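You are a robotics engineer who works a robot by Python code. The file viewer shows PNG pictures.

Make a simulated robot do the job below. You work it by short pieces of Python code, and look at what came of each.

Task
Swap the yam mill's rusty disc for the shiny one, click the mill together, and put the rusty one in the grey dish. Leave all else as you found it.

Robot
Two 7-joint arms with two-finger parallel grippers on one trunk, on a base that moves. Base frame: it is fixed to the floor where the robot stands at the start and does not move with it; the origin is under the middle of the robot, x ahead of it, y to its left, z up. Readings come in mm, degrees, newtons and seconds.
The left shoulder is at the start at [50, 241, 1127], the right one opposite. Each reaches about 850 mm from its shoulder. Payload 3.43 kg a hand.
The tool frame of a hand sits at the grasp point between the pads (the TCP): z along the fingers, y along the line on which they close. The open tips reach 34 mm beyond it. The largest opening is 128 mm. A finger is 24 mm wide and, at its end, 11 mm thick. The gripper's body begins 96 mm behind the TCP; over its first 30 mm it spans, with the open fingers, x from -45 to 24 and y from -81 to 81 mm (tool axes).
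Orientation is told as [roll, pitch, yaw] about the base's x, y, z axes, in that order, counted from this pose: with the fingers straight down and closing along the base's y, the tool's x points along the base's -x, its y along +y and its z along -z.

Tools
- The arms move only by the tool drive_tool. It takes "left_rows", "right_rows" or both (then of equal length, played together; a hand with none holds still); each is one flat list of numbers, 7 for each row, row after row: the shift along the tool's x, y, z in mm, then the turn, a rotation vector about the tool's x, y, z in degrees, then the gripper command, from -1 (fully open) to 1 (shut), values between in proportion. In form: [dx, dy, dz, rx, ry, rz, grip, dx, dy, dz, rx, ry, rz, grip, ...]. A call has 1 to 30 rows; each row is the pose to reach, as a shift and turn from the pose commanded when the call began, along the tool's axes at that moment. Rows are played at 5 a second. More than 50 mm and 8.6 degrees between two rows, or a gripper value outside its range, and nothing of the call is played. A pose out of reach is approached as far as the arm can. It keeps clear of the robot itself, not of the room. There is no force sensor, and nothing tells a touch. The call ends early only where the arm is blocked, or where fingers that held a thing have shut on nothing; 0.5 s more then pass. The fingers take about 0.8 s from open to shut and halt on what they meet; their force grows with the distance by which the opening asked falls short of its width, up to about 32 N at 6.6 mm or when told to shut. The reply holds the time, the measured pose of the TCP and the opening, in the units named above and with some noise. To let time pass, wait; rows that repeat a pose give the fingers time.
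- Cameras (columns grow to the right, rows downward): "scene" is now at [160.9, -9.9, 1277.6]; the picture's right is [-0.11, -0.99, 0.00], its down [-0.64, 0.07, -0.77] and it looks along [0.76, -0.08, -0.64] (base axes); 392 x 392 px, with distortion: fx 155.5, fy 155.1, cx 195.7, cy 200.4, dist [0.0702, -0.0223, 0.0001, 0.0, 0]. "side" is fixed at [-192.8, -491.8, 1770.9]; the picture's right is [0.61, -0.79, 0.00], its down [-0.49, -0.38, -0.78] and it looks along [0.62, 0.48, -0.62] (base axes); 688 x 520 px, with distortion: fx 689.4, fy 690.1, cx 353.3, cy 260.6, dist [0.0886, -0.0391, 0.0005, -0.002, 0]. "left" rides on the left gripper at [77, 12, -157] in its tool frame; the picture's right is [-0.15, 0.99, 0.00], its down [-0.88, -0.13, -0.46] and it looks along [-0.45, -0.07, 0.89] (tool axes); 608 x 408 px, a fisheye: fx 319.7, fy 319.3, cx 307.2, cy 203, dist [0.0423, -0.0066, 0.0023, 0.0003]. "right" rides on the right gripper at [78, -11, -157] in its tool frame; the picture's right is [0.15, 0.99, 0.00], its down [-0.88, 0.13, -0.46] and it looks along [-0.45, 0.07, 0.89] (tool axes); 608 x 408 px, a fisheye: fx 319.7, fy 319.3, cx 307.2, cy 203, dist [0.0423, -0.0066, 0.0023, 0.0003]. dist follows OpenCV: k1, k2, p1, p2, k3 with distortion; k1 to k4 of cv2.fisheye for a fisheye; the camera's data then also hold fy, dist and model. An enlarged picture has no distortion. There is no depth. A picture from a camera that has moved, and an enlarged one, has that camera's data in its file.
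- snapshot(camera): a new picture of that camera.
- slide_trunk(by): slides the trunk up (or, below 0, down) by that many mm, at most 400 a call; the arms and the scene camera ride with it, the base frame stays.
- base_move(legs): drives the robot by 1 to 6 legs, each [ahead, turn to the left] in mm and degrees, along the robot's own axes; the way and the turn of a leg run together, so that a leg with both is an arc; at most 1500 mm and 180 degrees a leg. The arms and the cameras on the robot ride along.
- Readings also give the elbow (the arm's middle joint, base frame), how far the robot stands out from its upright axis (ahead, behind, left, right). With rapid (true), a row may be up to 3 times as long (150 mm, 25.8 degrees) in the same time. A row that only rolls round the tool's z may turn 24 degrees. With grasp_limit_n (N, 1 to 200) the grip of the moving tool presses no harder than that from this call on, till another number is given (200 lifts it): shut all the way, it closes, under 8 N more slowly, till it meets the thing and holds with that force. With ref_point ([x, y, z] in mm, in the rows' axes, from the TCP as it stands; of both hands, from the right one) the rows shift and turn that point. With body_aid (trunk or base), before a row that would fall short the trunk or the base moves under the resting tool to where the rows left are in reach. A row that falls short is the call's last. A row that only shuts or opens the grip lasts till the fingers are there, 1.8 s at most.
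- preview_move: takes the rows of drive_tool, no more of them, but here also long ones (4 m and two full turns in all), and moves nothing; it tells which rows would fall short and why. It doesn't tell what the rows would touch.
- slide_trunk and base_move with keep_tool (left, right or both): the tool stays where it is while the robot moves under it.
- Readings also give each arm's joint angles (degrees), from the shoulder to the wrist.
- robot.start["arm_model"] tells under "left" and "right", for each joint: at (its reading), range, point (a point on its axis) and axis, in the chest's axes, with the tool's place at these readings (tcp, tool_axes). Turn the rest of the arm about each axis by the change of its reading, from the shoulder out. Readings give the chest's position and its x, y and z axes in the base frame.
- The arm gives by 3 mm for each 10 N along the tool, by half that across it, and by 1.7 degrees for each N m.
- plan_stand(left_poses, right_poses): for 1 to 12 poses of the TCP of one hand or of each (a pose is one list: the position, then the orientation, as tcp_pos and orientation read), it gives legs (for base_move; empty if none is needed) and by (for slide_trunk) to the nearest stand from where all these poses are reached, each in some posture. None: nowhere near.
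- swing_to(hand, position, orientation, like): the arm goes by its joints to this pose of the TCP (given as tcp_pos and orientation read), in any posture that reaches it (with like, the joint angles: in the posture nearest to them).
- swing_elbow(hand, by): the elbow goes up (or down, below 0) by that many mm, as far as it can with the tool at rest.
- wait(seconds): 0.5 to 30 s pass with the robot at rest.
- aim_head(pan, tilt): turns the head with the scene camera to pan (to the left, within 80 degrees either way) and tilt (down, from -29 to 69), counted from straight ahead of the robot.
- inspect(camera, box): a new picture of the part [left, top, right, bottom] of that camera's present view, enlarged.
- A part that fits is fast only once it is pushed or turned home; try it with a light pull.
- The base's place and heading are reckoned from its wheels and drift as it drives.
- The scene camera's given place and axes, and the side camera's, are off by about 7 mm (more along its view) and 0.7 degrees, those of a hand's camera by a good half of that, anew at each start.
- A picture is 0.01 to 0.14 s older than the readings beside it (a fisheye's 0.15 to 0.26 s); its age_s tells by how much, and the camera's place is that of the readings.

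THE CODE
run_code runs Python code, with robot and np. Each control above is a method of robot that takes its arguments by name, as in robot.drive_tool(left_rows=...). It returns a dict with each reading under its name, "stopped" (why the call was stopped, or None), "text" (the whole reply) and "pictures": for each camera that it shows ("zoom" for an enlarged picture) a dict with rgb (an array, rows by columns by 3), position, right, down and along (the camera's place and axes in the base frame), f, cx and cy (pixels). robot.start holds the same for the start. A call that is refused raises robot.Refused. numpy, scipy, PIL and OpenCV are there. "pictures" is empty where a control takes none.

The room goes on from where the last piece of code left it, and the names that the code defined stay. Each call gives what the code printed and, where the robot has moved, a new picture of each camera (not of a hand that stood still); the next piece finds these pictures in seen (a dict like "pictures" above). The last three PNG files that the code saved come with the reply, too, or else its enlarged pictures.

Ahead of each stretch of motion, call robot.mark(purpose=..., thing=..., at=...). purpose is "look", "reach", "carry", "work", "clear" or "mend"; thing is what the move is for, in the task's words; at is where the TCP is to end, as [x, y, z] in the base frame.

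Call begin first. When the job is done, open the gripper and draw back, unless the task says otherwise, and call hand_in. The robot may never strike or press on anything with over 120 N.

Request:
begin()

```text
The code runs in /workdir/runs/start0.
clock: 0.0
left_tcp_pos: [355.7, 107.7, 1063.9]
left_orientation: [0.0, -0.1, 0.0]
left_width: 128.0
left_joint angles: [106.9, 32.6, -75.9, 111.7, 112.6, -105.5, 84.1]
left_elbow: [308.5, 393.8, 1212.4]
right_tcp_pos: [312.9, -200.4, 1144.6]
right_orientation: [0.1, -0.1, 0.0]
right_width: 128.0
right_joint angles: [119.3, 47.6, -72.4, 113.5, -52.9, 115.2, -102.3]
right_elbow: [242.7, -460.0, 1242.2]
trunk travel left (down, up): [-299.0, 102.0]
robot x, y, heading: [-0.9, 1.8, 0.0]
stands out: [402.0, 280.0, 455.0, 523.0]
chest position: [-1.0, 0.3, 1127.2]
chest axes: [[1.0, 0.0, 0.0], [0.0, 1.0, 0.0], [0.0, 0.0, 1.0]]
head pan, tilt: [-6.2, 39.8]
at 0 s; pictures: scene, right, left, side
```

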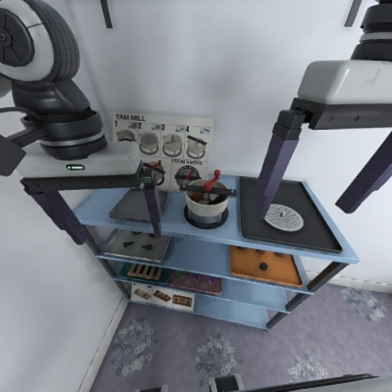

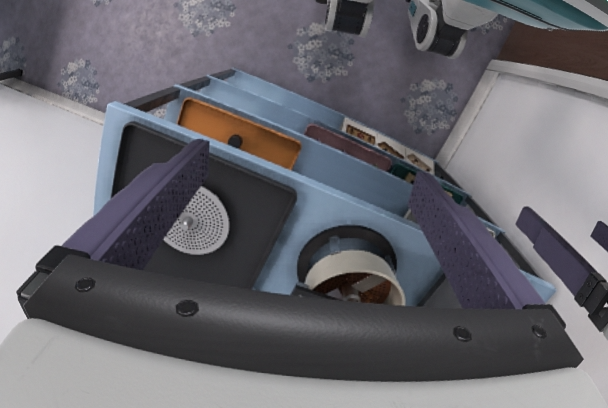

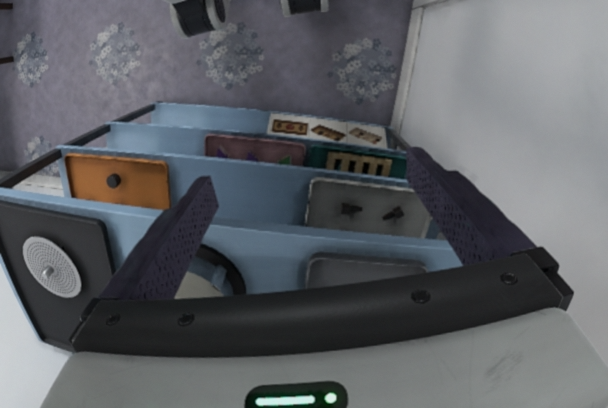

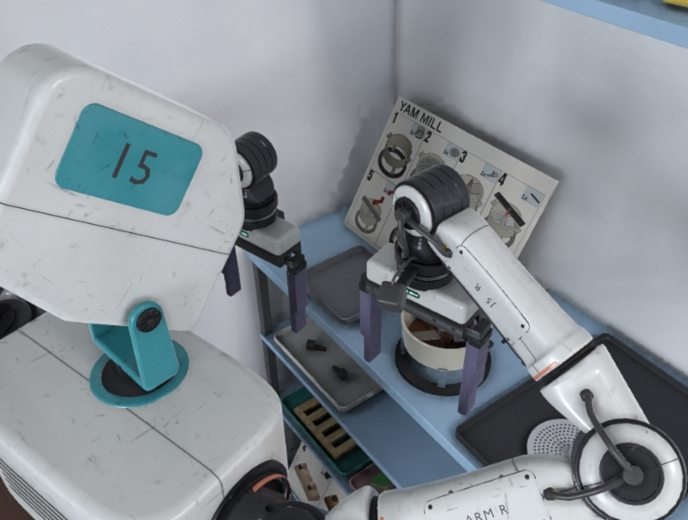

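```python
from PIL import Image
def save(p,name,scale=1):
    im=Image.fromarray(np.asarray(p['rgb']).astype(np.uint8))
    if scale!=1: im=im.resize((int(im.width*scale),int(im.height*scale)),Image.LANCZOS)
    im.save(name)
r=robot.inspect(camera='scene',box=[105,105,220,200]); p=r['pictures']['zoom']; print(p['rgb'].shape, r['text']); save(p,'a.png')
r=robot.inspect(camera='scene',box=[170,160,245,235]); p=r['pictures']['zoom']; save(p,'b.png')
r=robot.inspect(camera='side',box=[340,85,570,265]); p=r['pictures']['zoom']; save(p,'c.png')
print(robot.start.keys())
```

```text
(392, 392, 3) 3.47 times; it has an f, cx and cy of its own
dict_keys(['stopped', 'text', 'clock', 'left_tcp_pos', 'left_orientation', 'left_width', 'left_joint angles', 'left_elbow', 'right_tcp_pos', 'right_orientation', 'right_width', 'right_joint angles', 'right_elbow', 'trunk travel left (down, up)', 'robot x, y, heading', 'stands out', 'chest position', 'chest axes', 'head pan, tilt', 'pictures', 'arm_model'])
at 0 s; pictures: a.png, b.png, c.png
```

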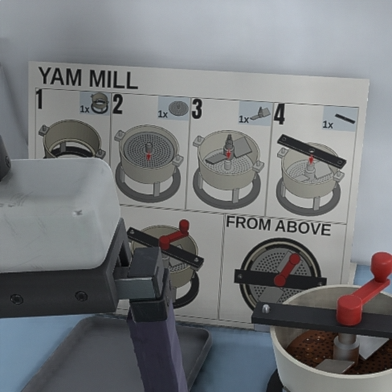

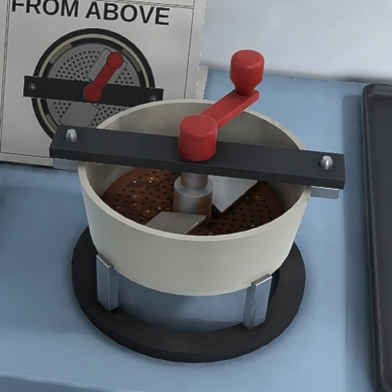

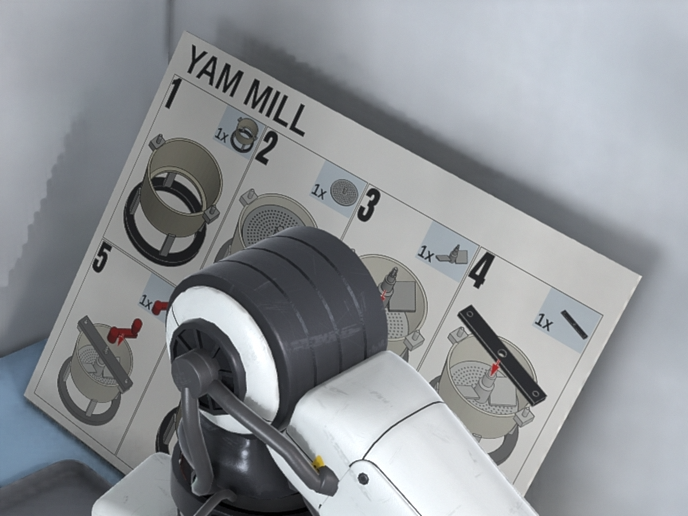

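```python
def zoom(cam,box,name=None,scale=1):
    r=robot.inspect(camera=cam,box=box); p=r['pictures']['zoom']
    if name: save(p,name,scale)
    return p
def mosaic(ps,name,scale=1,cols=None):
    ims=[Image.fromarray(np.asarray(p['rgb']).astype(np.uint8)) for p in ps]
    ims=[i.resize((int(i.width*scale),int(i.height*scale)),Image.LANCZOS) for i in ims]
    cols=cols or len(ims)
    w=max(i.width for i in ims);h=max(i.height for i in ims)
    M=Image.new('RGB',(w*cols,h*((len(ims)+cols-1)//cols)))
    for k,i in enumerate(ims): M.paste(i,((k%cols)*w,(k//cols)*h))
    M.save(name)
ps=[zoom('scene',b) for b in ([135,120,165,160],[158,122,188,162],[183,122,213,162])]
mosaic(ps,'a.png',1.5)
ps=[zoom('scene',b) for b in ([135,155,170,192],[170,157,207,193])]
mosaic(ps,'b.png',2)
ps=[zoom('side',b) for b in ([355,175,405,245],[480,175,550,250],[375,115,430,180],[450,150,500,220])]
mosaic(ps,'c.png',1,2)
```

```text
at 0 s; pictures: a.png, b.png, c.png
```

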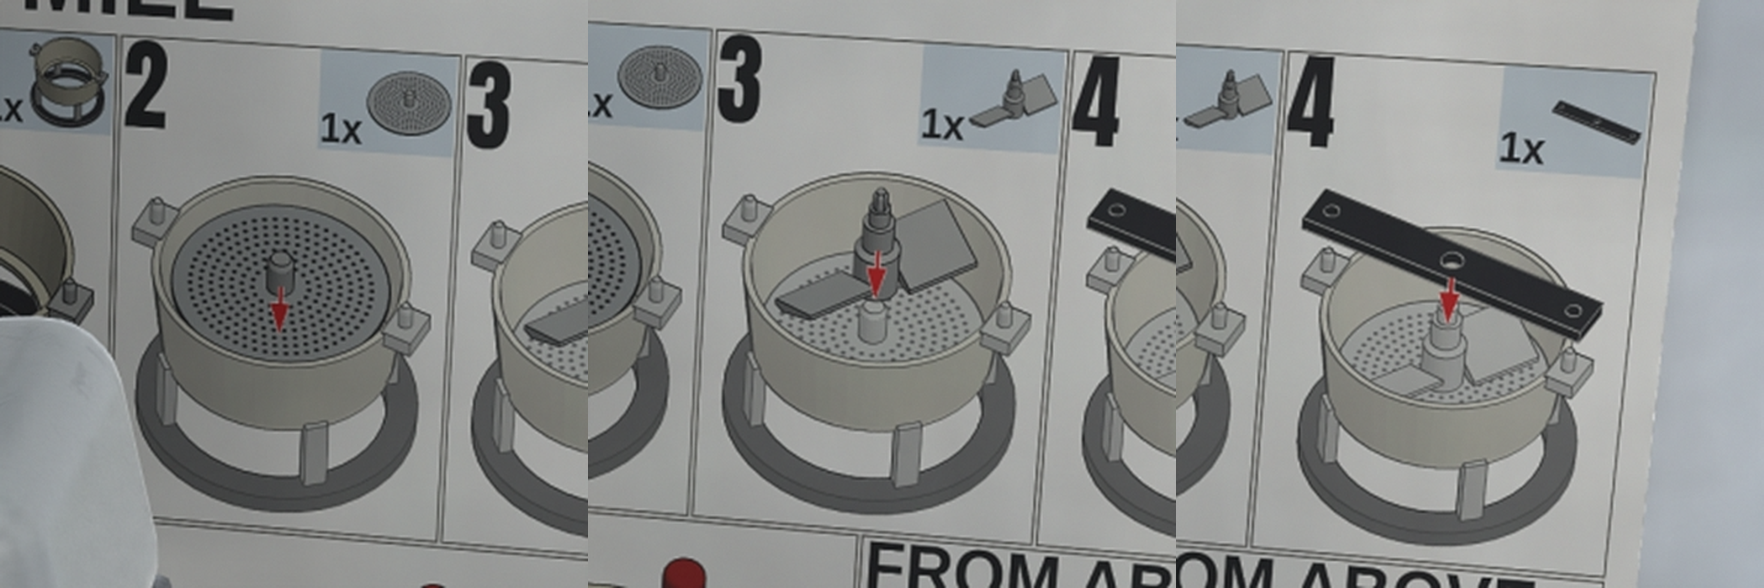

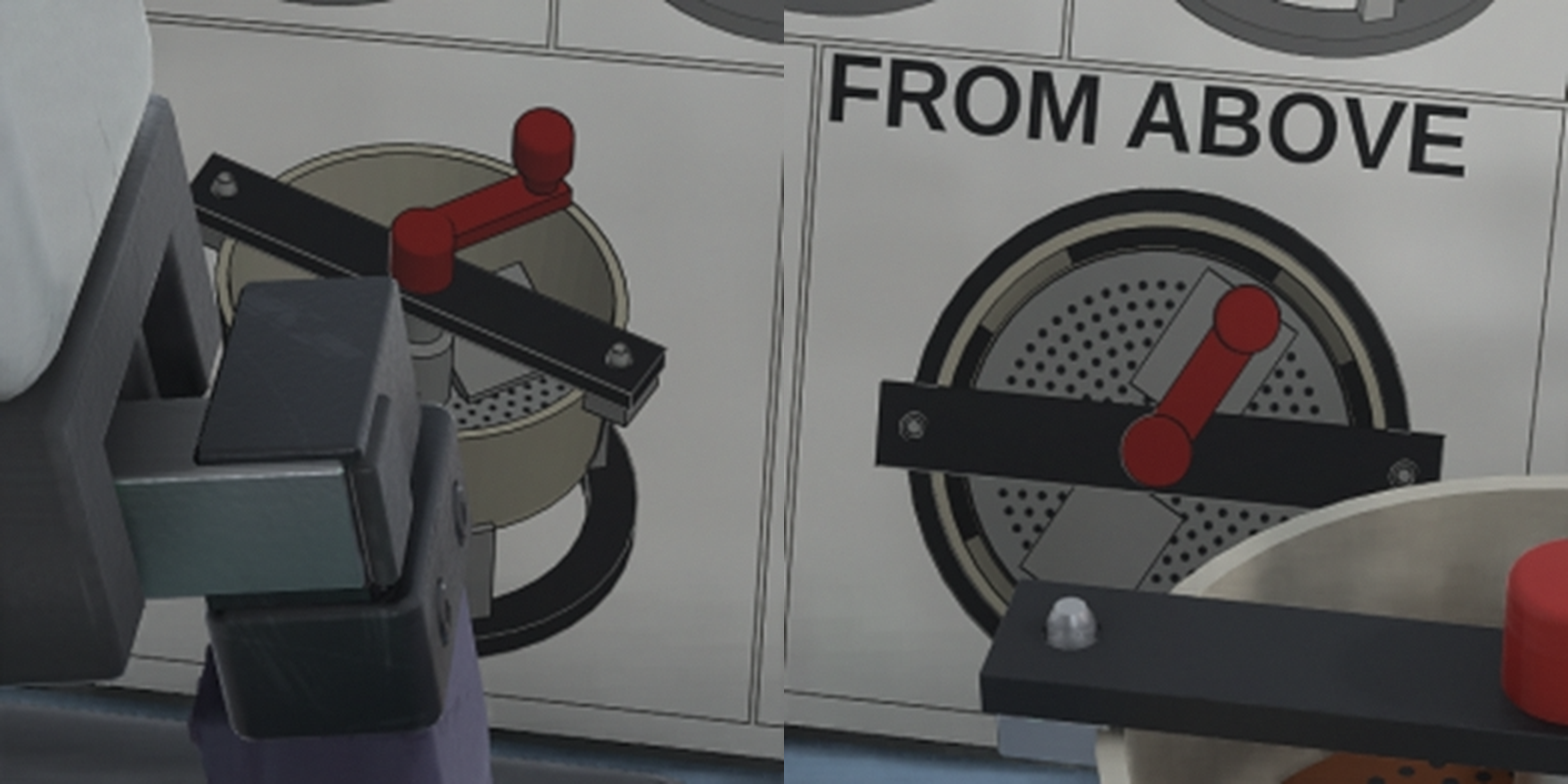

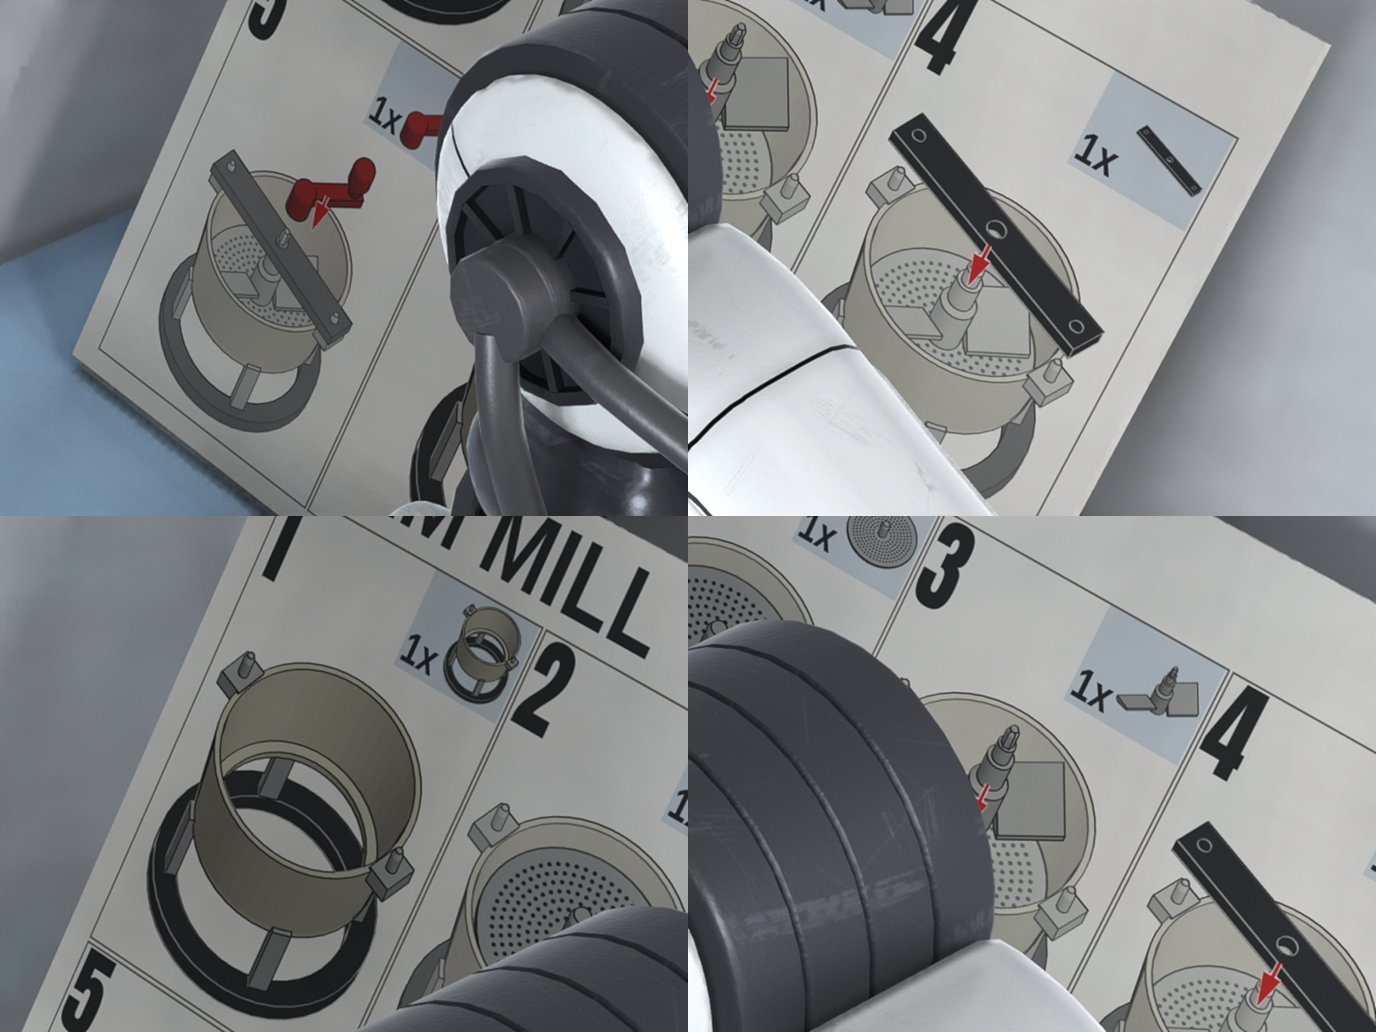

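```python
z1=zoom('scene',[178,163,240,225],'a.png',2.5)
z2=zoom('right',[280,210,420,320],'b.png',1.6)
z3=zoom('side',[385,295,505,410],'c.png',1.5)
for z in (z1,z2,z3): print({k:v for k,v in z.items() if k!='rgb'}, z['rgb'].shape)
for k,p in robot.start['pictures'].items(): print(k,{k:v for k,v in p.items() if k!='rgb'})
print(robot.start['arm_model'])
```

```text
{'position': array([ 160.9,   -9.9, 1277.6]), 'right': array([-0.1084, -0.9941,  0.    ]), 'down': array([-0.6359,  0.0694, -0.7687]), 'along': array([ 0.7641, -0.0834, -0.6397]), 'f': 983.9, 'cx': 112.4, 'cy': 236.1, 'age_s': 0.117} (392, 392, 3)
{'position': array([ 235.3, -212.3, 1302.1]), 'right': array([-0.1465,  0.9892,  0.001 ]), 'down': array([0.8808, 0.13  , 0.4552]), 'along': array([ 0.4502,  0.0676, -0.8903]), 'f': 1291.2, 'cx': 114.6, 'cy': 33.6, 'age_s': 0.221} (608, 608, 3)
{'position': array([-192.8, -491.8, 1770.9]), 'right': array([ 0.6102, -0.7923,  0.    ]), 'down': array([-0.4943, -0.3807, -0.7815]), 'along': array([ 0.6192,  0.4769, -0.6239]), 'f': 3110.3, 'cx': -68.7, 'cy': -154.5, 'age_s': 0.117} (516, 688, 3)
scene {'position': array([ 160.9,   -9.9, 1277.6]), 'right': array([-0.1084, -0.9941,  0.    ]), 'down': array([-0.6359,  0.0694, -0.7687]), 'along': array([ 0.7641, -0.0834, -0.6397]), 'f': 155.5, 'cx': 195.7, 'cy': 200.4, 'fy': 155.1, 'dist': array([ 0.0702, -0.0223,  0.0001,  0.    ,  0.    ]), 'model': 'radial', 'age_s': 0.117}
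right {'position': array([ 235.3, -212.3, 1302.1]), 'right': array([-0.1465,  0.9892,  0.001 ]), 'down': array([0.8808, 0.13  , 0.4552]), 'along': array([ 0.4502,  0.0676, -0.8903]), 'f': 319.7, 'cx': 307.2, 'cy': 203.0, 'fy': 319.3, 'dist': array([ 0.0423, -0.0066,  0.0023,  0.0003]), 'model': 'fisheye', 'age_s': 0.221}
left {'position': array([ 280. ,  120.2, 1218.5]), 'right': array([0.1458, 0.9893, 0.001 ]), 'down': array([ 0.8812, -0.1304,  0.4543]), 'along': array([ 0.4496, -0.0654, -0.8908]), 'f': 319.7, 'cx': 307.2, 'cy': 203.0, 'fy': 319.3, 'dist': array([ 0.0423, -0.0066,  0.0023,  0.0003]), 'model': 'fisheye', 'age_s': 0.227}
side {'position': array([-192.8, -491.8, 1770.9]), 'right': array([ 0.6102, -0.7923,  0.    ]), 'down': array([-0.4943, -0.3807, -0.7815]), 'along': array([ 0.6192,  0.4769, -0.6239]), 'f': 689.4, 'cx': 353.3, 'cy': 260.6, 'fy': 690.1, 'dist': array([ 0.0886, -0.0391,  0.0005, -0.002 ,  0.    ]), 'model': 'radial', 'age_s': 0.117}
{'left': {'at': [106.94, 32.55, -75.88, 111.68, 112.65, -105.49, 84.05], 'range': [[-66.0, 170.0], [-23.0, 147.0], [-147.0, 147.0], [2.0, 144.0], [-164.0, 164.0], [-115.0, 115.0], [-172.0, 172.0]], 'point': [[50.0, 176.7, 0.0], [50.0, 241.1, 0.0], [125.0, 291.2, 22.8], [308.5, 391.6, 83.8], [336.3, 303.6, 116.9], [356.6, 108.1, 171.5], [356.6, 108.0, 116.5]], 'axis': [[0.0, -1.0, 0.0], [-0.2914, 0.0, 0.9566], [-0.8063, -0.5381, -0.2456], [0.4081, -0.2056, -0.8895], [-0.0999, 0.9584, -0.2674], [-0.9946, -0.1036, 0.0005], [0.0004, 0.0004, 1.0]], 'slides': [False, False, False, False, False, False, False], 'tcp': [356.5, 108.0, -64.5], 'tool_axes': [[-1.0, 0.0, 0.0004], [0.0, 1.0, -0.0004], [-0.0004, -0.0004, -1.0]]}, 'right': {'at': [119.3, 47.64, -72.44, 113.5, -52.94, 115.16, -102.31], 'range': [[-66.0, 170.0],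 [-23.0, 147.0], [-147.0, 147.0], [2.0, 144.0], [-164.0, 164.0], [-115.0, 115.0], [-172.0, 172.0]], 'point': [[50.0, -176.8, 0.0], [50.0, -241.2, 0.0], [104.6, -309.9, 30.7], [241.5, -457.4, 114.4], [274.6, -381.0, 166.2], [314.1, -200.7, 253.1], [314.1, -200.6, 198.1]], 'axis': [[0.0, -1.0, 0.0], [0.4894, 0.0, -0.8721], [0.5876, -0.7389, 0.3297], [-0.661, -0.2033, 0.7223], [0.1937, 0.8838, 0.426], [-0.9769, 0.2138, 0.0005], [-0.0003, 0.001, -1.0]], 'slides': [False, False, False, False, False, False, False], 'tcp': [314.0, -200.4, 17.1], 'tool_axes': [[-1.0, 0.0007, 0.0003], [0.0007, 1.0, 0.001], [-0.0003, 0.001, -1.0]]}}
at 0 s; pictures: a.png, b.png, c.png
```

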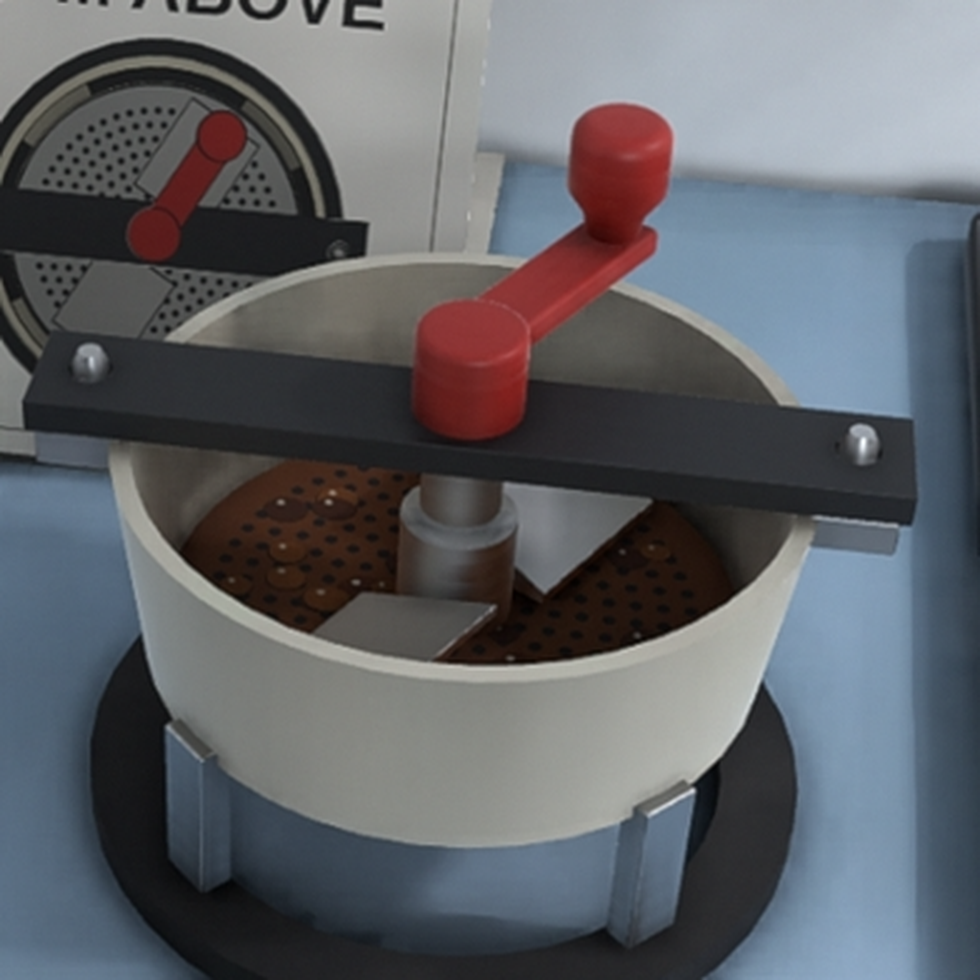

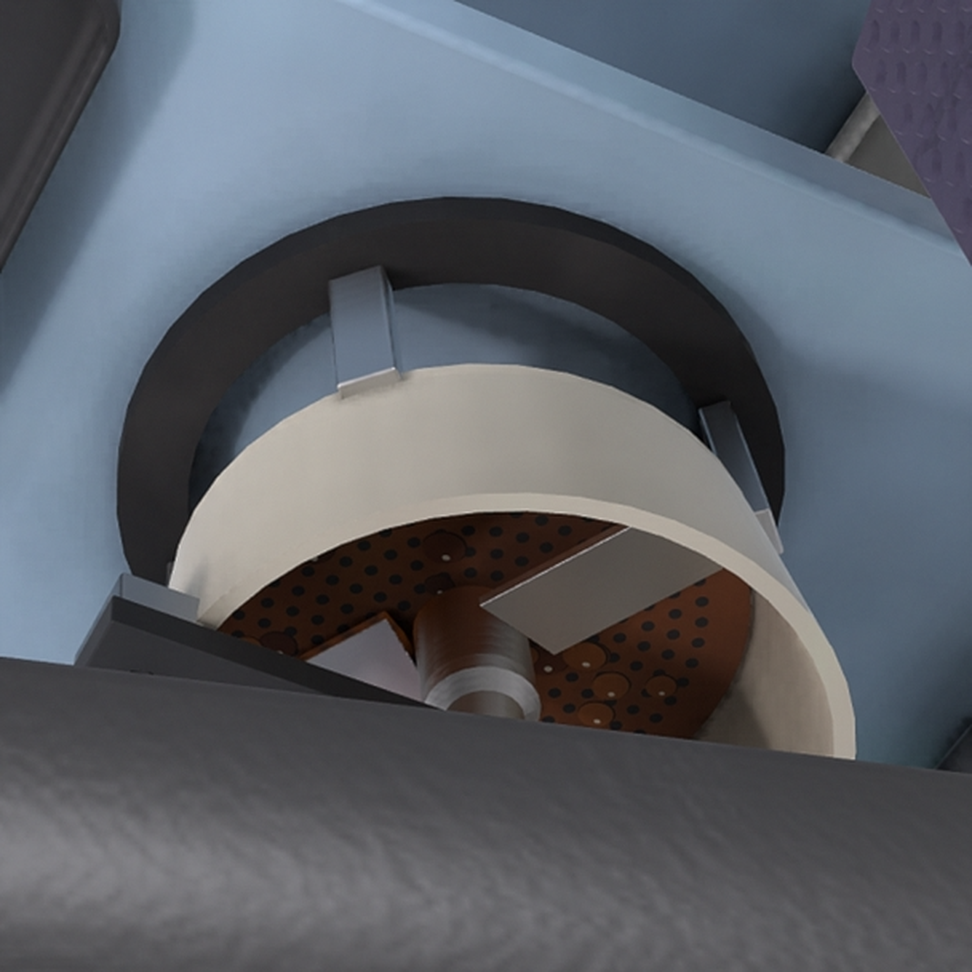

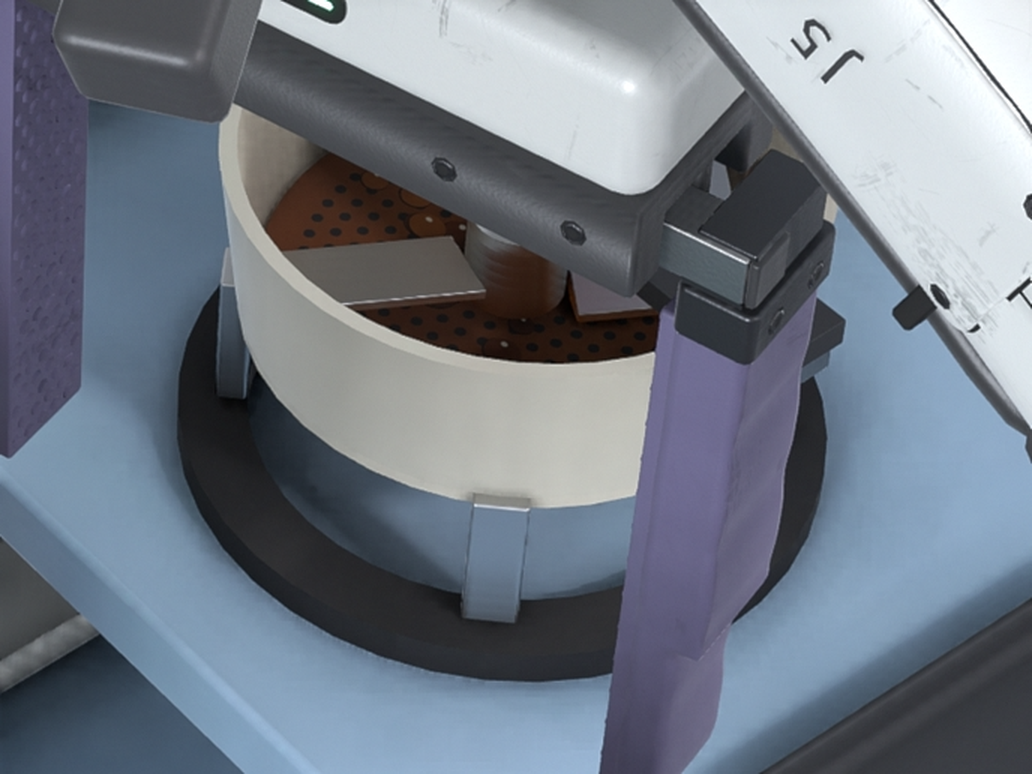

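```python
import cv2
from scipy.spatial.transform import Rotation as Rot
from scipy.optimize import least_squares
def ray(p,uv,s=1):
    u=(uv[0]+.5)/s-.5; v=(uv[1]+.5)/s-.5
    if 'dist' in p and p.get('dist') is not None:
        K=np.array([[p['f'],0,p['cx']],[0,p['fy'],p['cy']],[0,0,1.]])
        pt=np.array([[[u,v]]],float)
        if p['model']=='fisheye': x,y=cv2.fisheye.undistortPoints(pt,K,np.array(p['dist'],float))[0,0]
        else: x,y=cv2.undistortPoints(pt,K,np.array(p['dist'],float))[0,0]
    else: x=(u-p['cx'])/p['f']; y=(v-p['cy'])/p['f']
    d=x*np.array(p['right'])+y*np.array(p['down'])+np.array(p['along'])
    return np.array(p['position'],float), d/np.linalg.norm(d)
def proj(p,P,s=1):
    P=np.atleast_2d(P)-np.array(p['position'])
    c=np.stack([P@np.array(p['right']),P@np.array(p['down']),P@np.array(p['along'])],1)
    if 'dist' in p and p.get('dist') is not None:
        K=np.array([[p['f'],0,p['cx']],[0,p['fy'],p['cy']],[0,0,1.]])
        if p['model']=='fisheye': uv=cv2.fisheye.projectPoints(c[None],np.zeros(3),np.zeros(3),K,np.array(p['dist'],float))[0].reshape(-1,2)
        else: uv=cv2.projectPoints(c,np.zeros(3),np.zeros(3),K,np.array(p['dist'],float))[0].reshape(-1,2)
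    else: uv=np.stack([c[:,0]/c[:,2]*p['f']+p['cx'],c[:,1]/c[:,2]*p['f']+p['cy']],1)
    return (uv+.5)*s-.5
def tri(*rs):
    A=np.zeros((3,3));b=np.zeros(3)
    for o,d in rs:
        M=np.eye(3)-np.outer(d,d);A+=M;b+=M@o
    P=np.linalg.solve(A,b)
    return P,[float(np.linalg.norm(np.cross(P-o,d))) for o,d in rs]
def onz(r,z):
    o,d=r; return o+d*(z-o[2])/d[2]
np.set_printoptions(precision=2,suppress=True)
for a,b,c in [((641,817),(396,371),(474,503)),((696,792),(337,386),(530,508)),((631,946),(382,266),(465,618)),((676,922),(330,281),(517,622)),((915,499),(113,597),(845,322))]:
    print(tri(ray(z1,a,2.5),ray(z2,b,1.6),ray(z3,c,1.5)), tri(ray(z1,a,2.5),ray(z2,b,1.6)))
z4=zoom('scene',[255,190,315,245],'a.png',2.5)
z5=zoom('right',[145,175,245,270],'b.png',1.6)
z6=zoom('side',[290,230,400,335],'c.png',1.5)
```

```text
(array([ 511.31, -123.89,  913.78]), [2.1794620973233196, 5.298635808517639, 3.779937401241297]) (array([ 504.76, -122.5 ,  919.45]), [3.0661791850720324, 3.066179185072179])
(array([ 516.74, -136.59,  914.92]), [1.7775054794801521, 5.29143992369715, 3.960244875955081]) (array([ 510.29, -135.16,  919.99]), [2.941836392521317, 2.9418363925212225])
(array([ 508.8 , -125.19,  875.4 ]), [3.2075296321794458, 6.570243727665927, 4.554717540660077]) (array([ 500.42, -123.22,  884.18]), [3.914500003509604, 3.9145000035095454])
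(array([ 515.29, -136.63,  875.12]), [2.890281917921215, 6.519176862876748, 4.5422075009774385]) (array([ 507.22, -134.65,  882.96]), [3.879097090695377, 3.8790970906952316])
(array([ 557.79, -186.36,  961.4 ]), [2.6301558431981418, 14.959067856045642, 16.798084864313427]) (array([ 535.34, -181.3 ,  971.44]), [4.358511646534883, 4.358511646534781])
at 0 s; pictures: a.png, b.png, c.png
```

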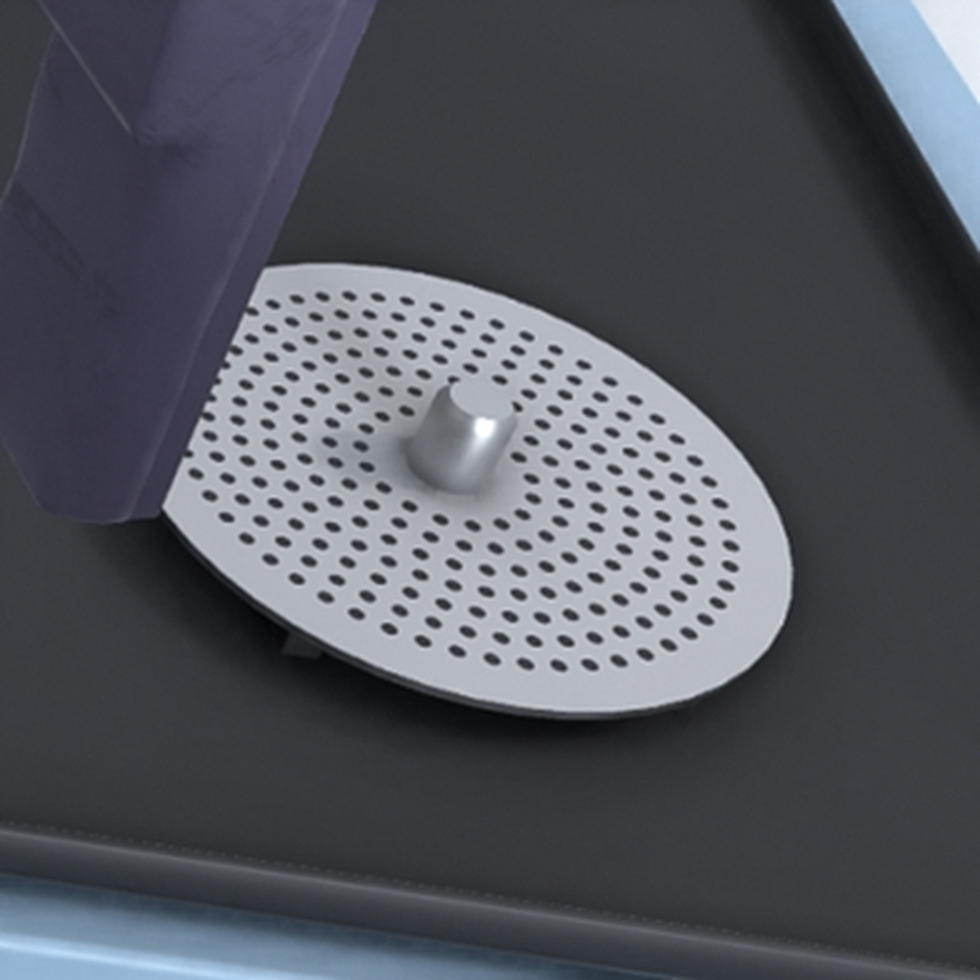

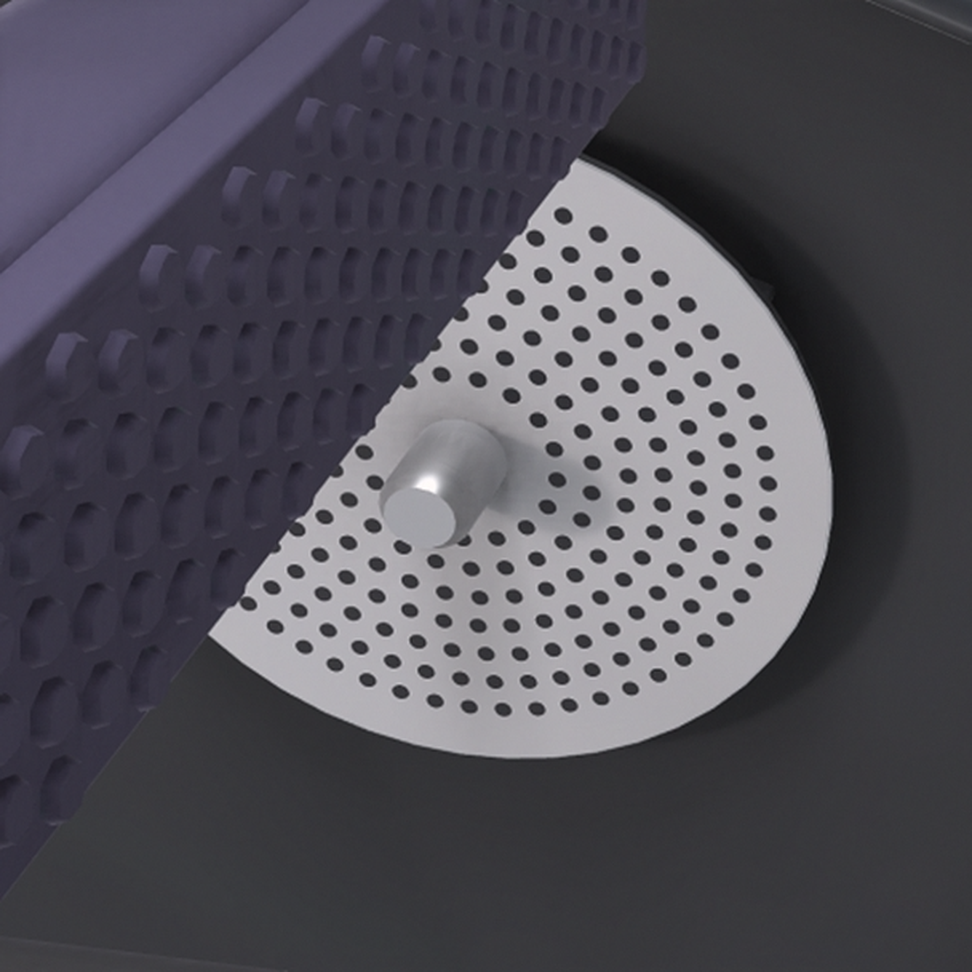

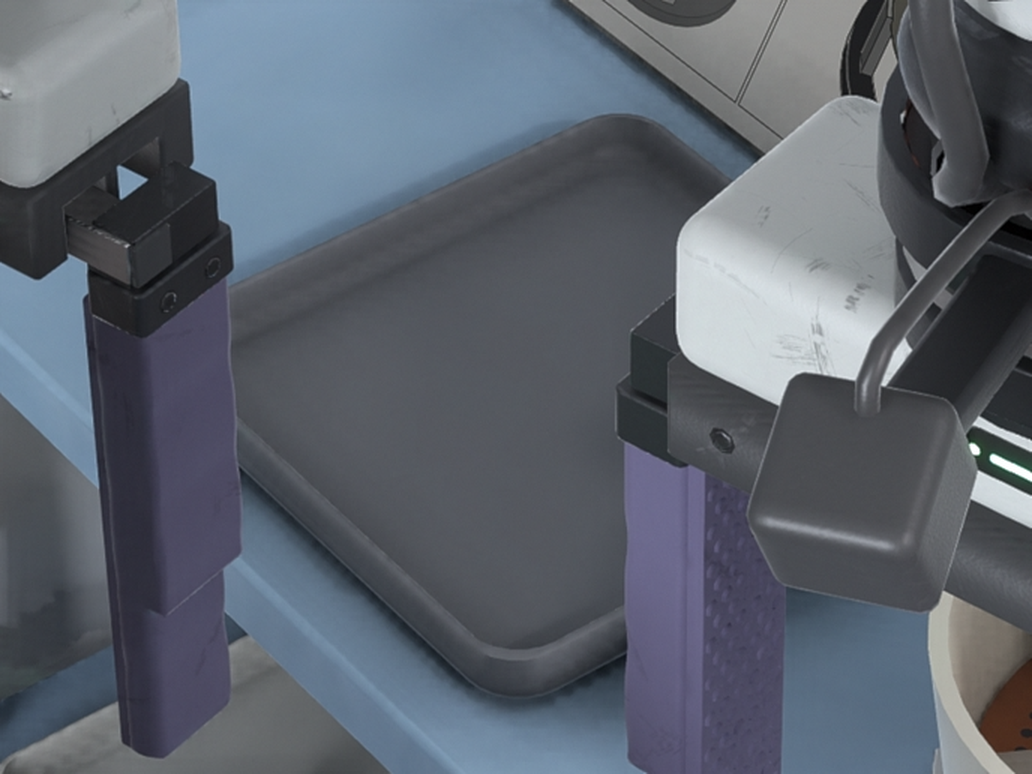

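```python
S=robot.start
R0=np.diag([-1.,1,-1])
def Rof(o): return Rot.from_euler('xyz',o,degrees=True).as_matrix()@R0
def oof(R): return Rot.from_matrix(R@R0).as_euler('xyz',degrees=True)
def pose(r,h): return np.array(r[h+'_tcp_pos'],float),Rof(r[h+'_orientation'])
from PIL import ImageDraw
def img(p,s=1):
    im=Image.fromarray(np.asarray(p['rgb']).astype(np.uint8))
    return im.resize((int(round(im.width*s)),int(round(im.height*s))),Image.LANCZOS) if s!=1 else im
def mos(ims,name,cols=None):
    cols=cols or len(ims)
    w=max(i.width for i in ims);h=max(i.height for i in ims)
    M=Image.new('RGB',(w*cols,h*((len(ims)+cols-1)//cols)))
    for k,i in enumerate(ims): M.paste(i,((k%cols)*w,(k//cols)*h))
    M.save(name)
def dots(im,uv,c='lime',r=2):
    d=ImageDraw.Draw(im)
    for u,v in uv: d.ellipse([u-r,v-r,u+r,v+r],fill=c)
    return im
def gam(im,g=0.6):
    a=np.asarray(im).astype(float)/255
    return Image.fromarray((255*a**g).astype(np.uint8))
def zoomat(cam,P,half,base=None):
    base=base or robot.snapshot(camera=cam)['pictures'][cam]
    u,v=proj(base,P)[0]
    H,W=base['rgb'].shape[:2]
    return zoom(cam,[int(max(0,u-half)),int(max(0,v-half)),int(min(W,u+half)),int(min(H,v+half))])
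FZ={}
for cam,hands,half in (('scene',('left','right'),28),('side',('left','right'),35),('left',('left',),45),('right',('right',),45)):
    for h in hands:
        t,R=pose(S,h)
        for sg in (1,-1):
            pts=np.array([[x,sg*y,34] for x in(-12,12) for y in (64,75)])@R.T+t
            FZ[cam,h,sg]=(zoomat(cam,pts.mean(0),half),pts)
mos([dots(gam(img(p,1.8)),proj(p,pts,1.8)) for k,(p,pts) in FZ.items() if k[0]=='scene'],'a.png',2)
mos([dots(gam(img(p,1)),proj(p,pts,1)) for k,(p,pts) in FZ.items() if k[0]=='side'],'b.png',2)
mos([dots(gam(img(p,1)),proj(p,pts,1)) for k,(p,pts) in FZ.items() if k[0] in('left','right')],'c.png',2)
```

```text
at 0 s; pictures: a.png, b.png, c.png
```

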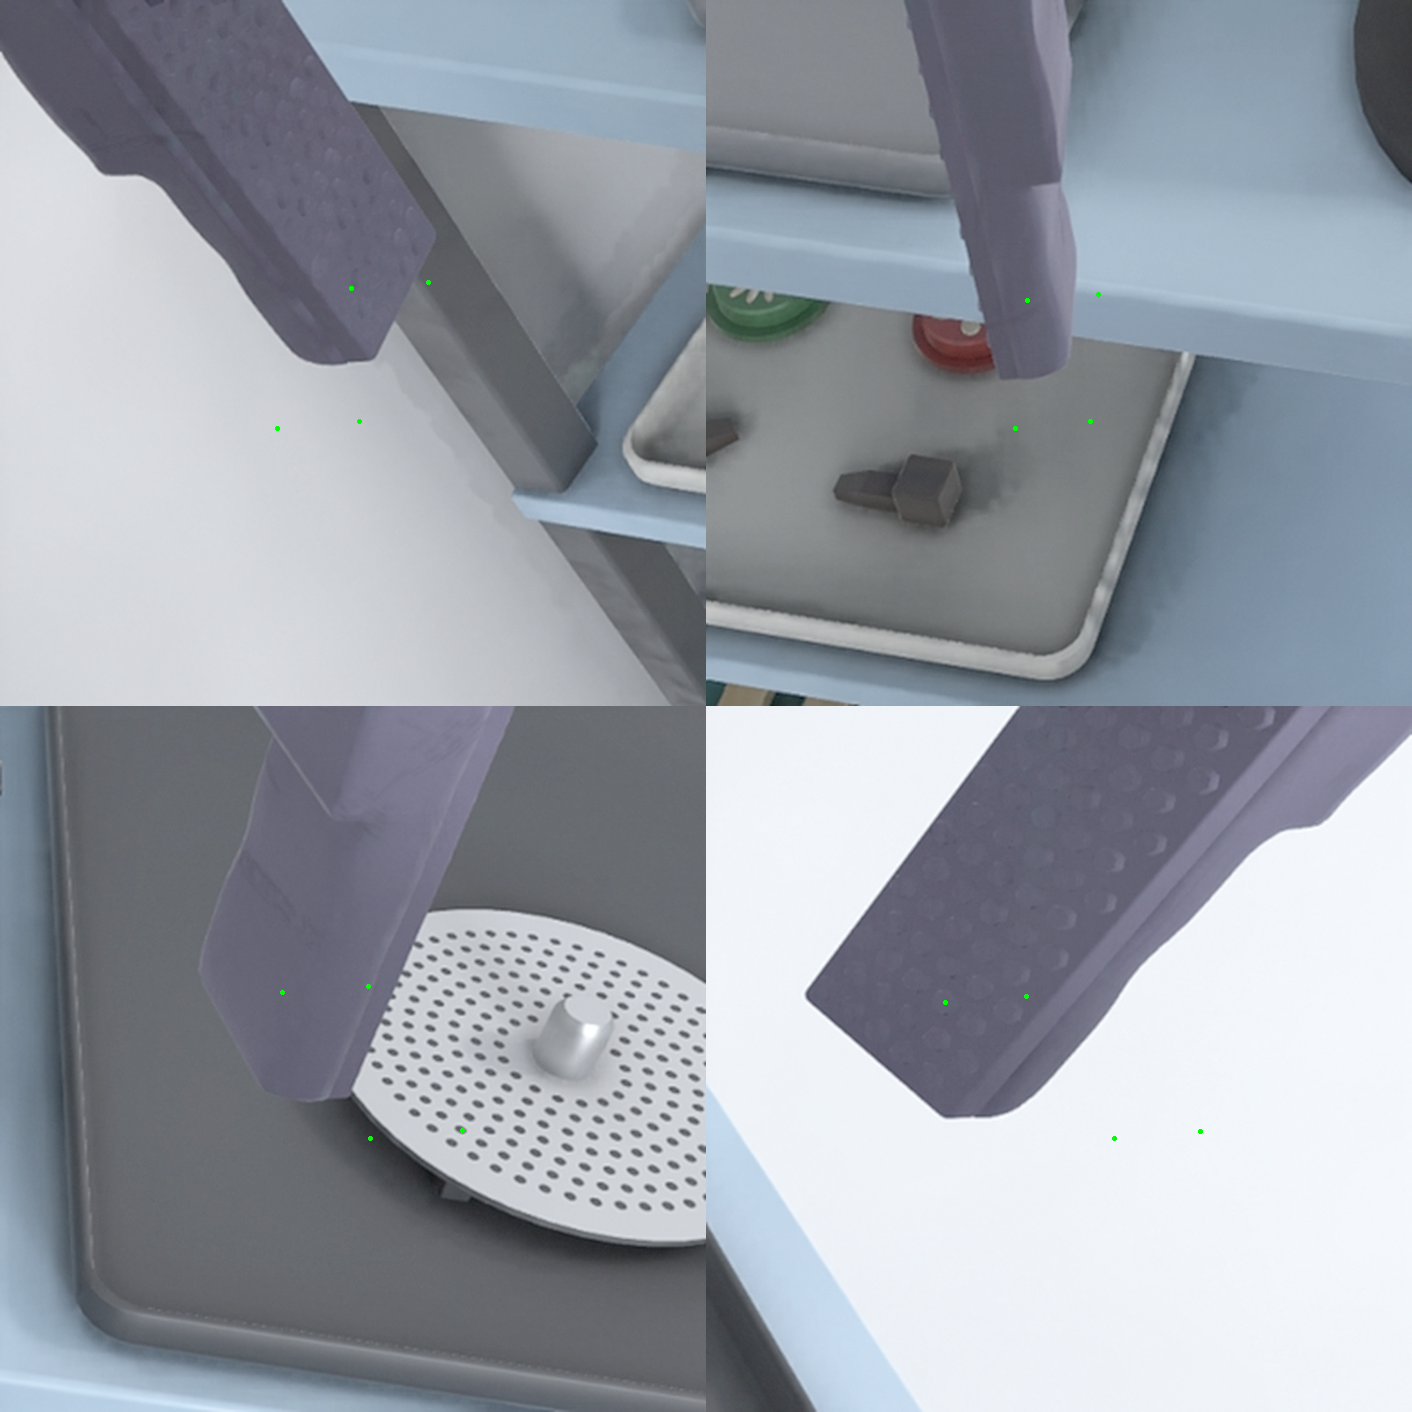

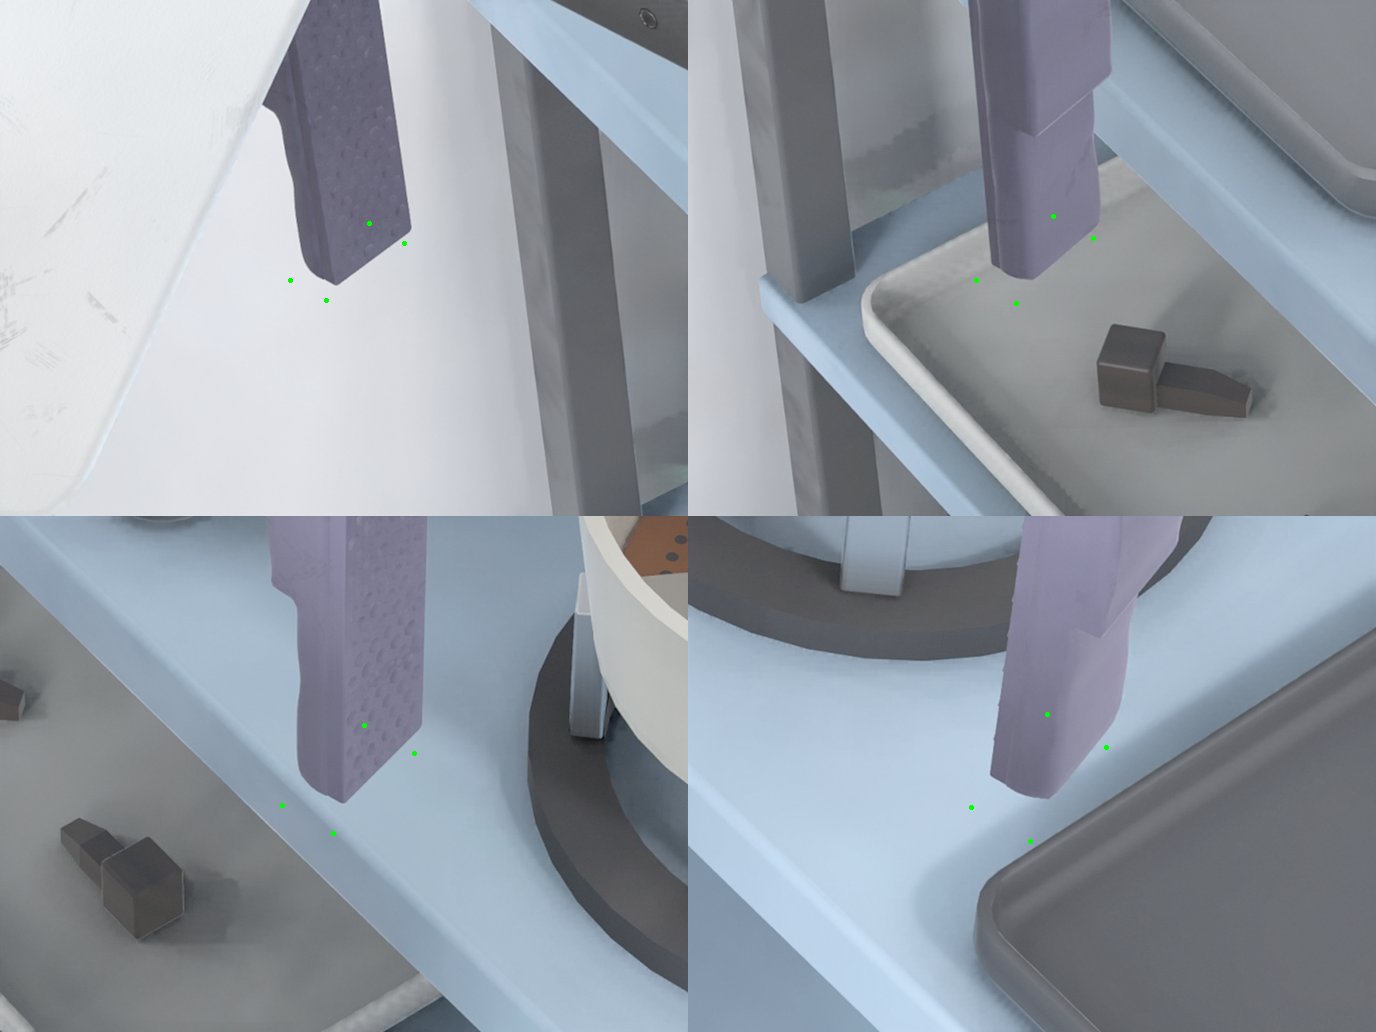

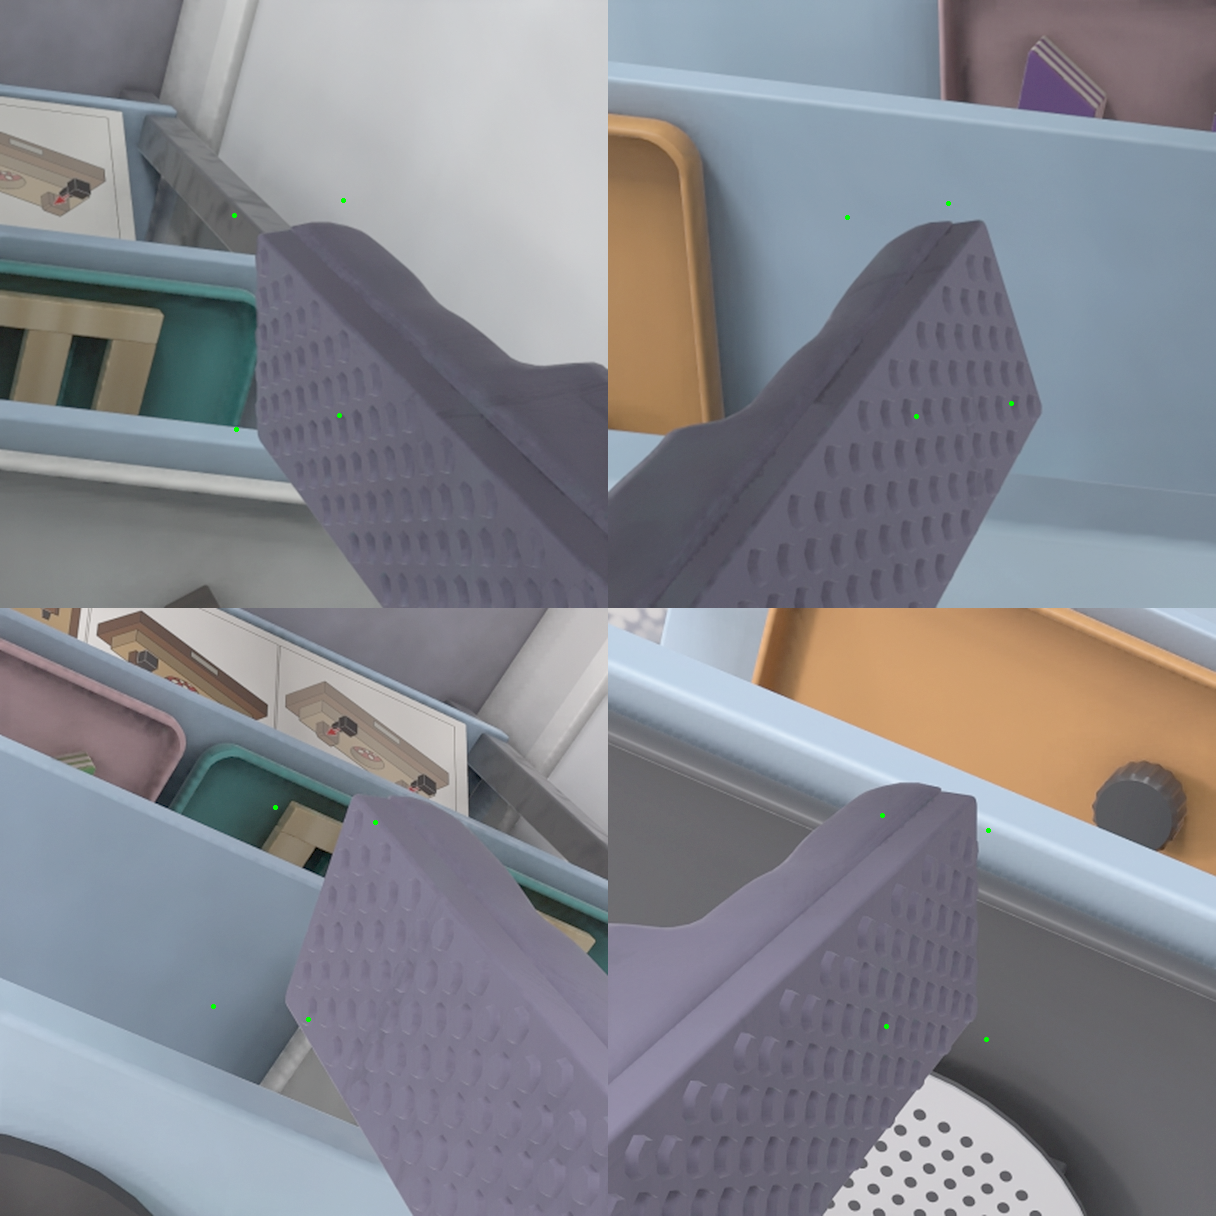

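```python
for i in range(3):
    r=robot.snapshot(camera='right'); print(r['text'], r.keys(), r['pictures']['right']['position'], r['pictures']['right']['along'])
r=robot.preview_move(right_rows=[0,0,0,0,0,0,-1]); print(r['text'])
save(S['pictures']['scene'],'a.png',3)
save(S['pictures']['right'],'b.png',2)
save(S['pictures']['left'],'c.png',2)
```

```text
taken dict_keys(['stopped', 'text', 'taken', 'pictures']) [ 235.3 -212.3 1302.1] [ 0.45  0.07 -0.89]
taken dict_keys(['stopped', 'text', 'taken', 'pictures']) [ 235.3 -212.3 1302.1] [ 0.45  0.07 -0.89]
taken dict_keys(['stopped', 'text', 'taken', 'pictures']) [ 235.3 -212.3 1302.1] [ 0.45  0.07 -0.89]
every row is in reach
at 0 s; pictures: scene, side, a.png, b.png, c.png
```

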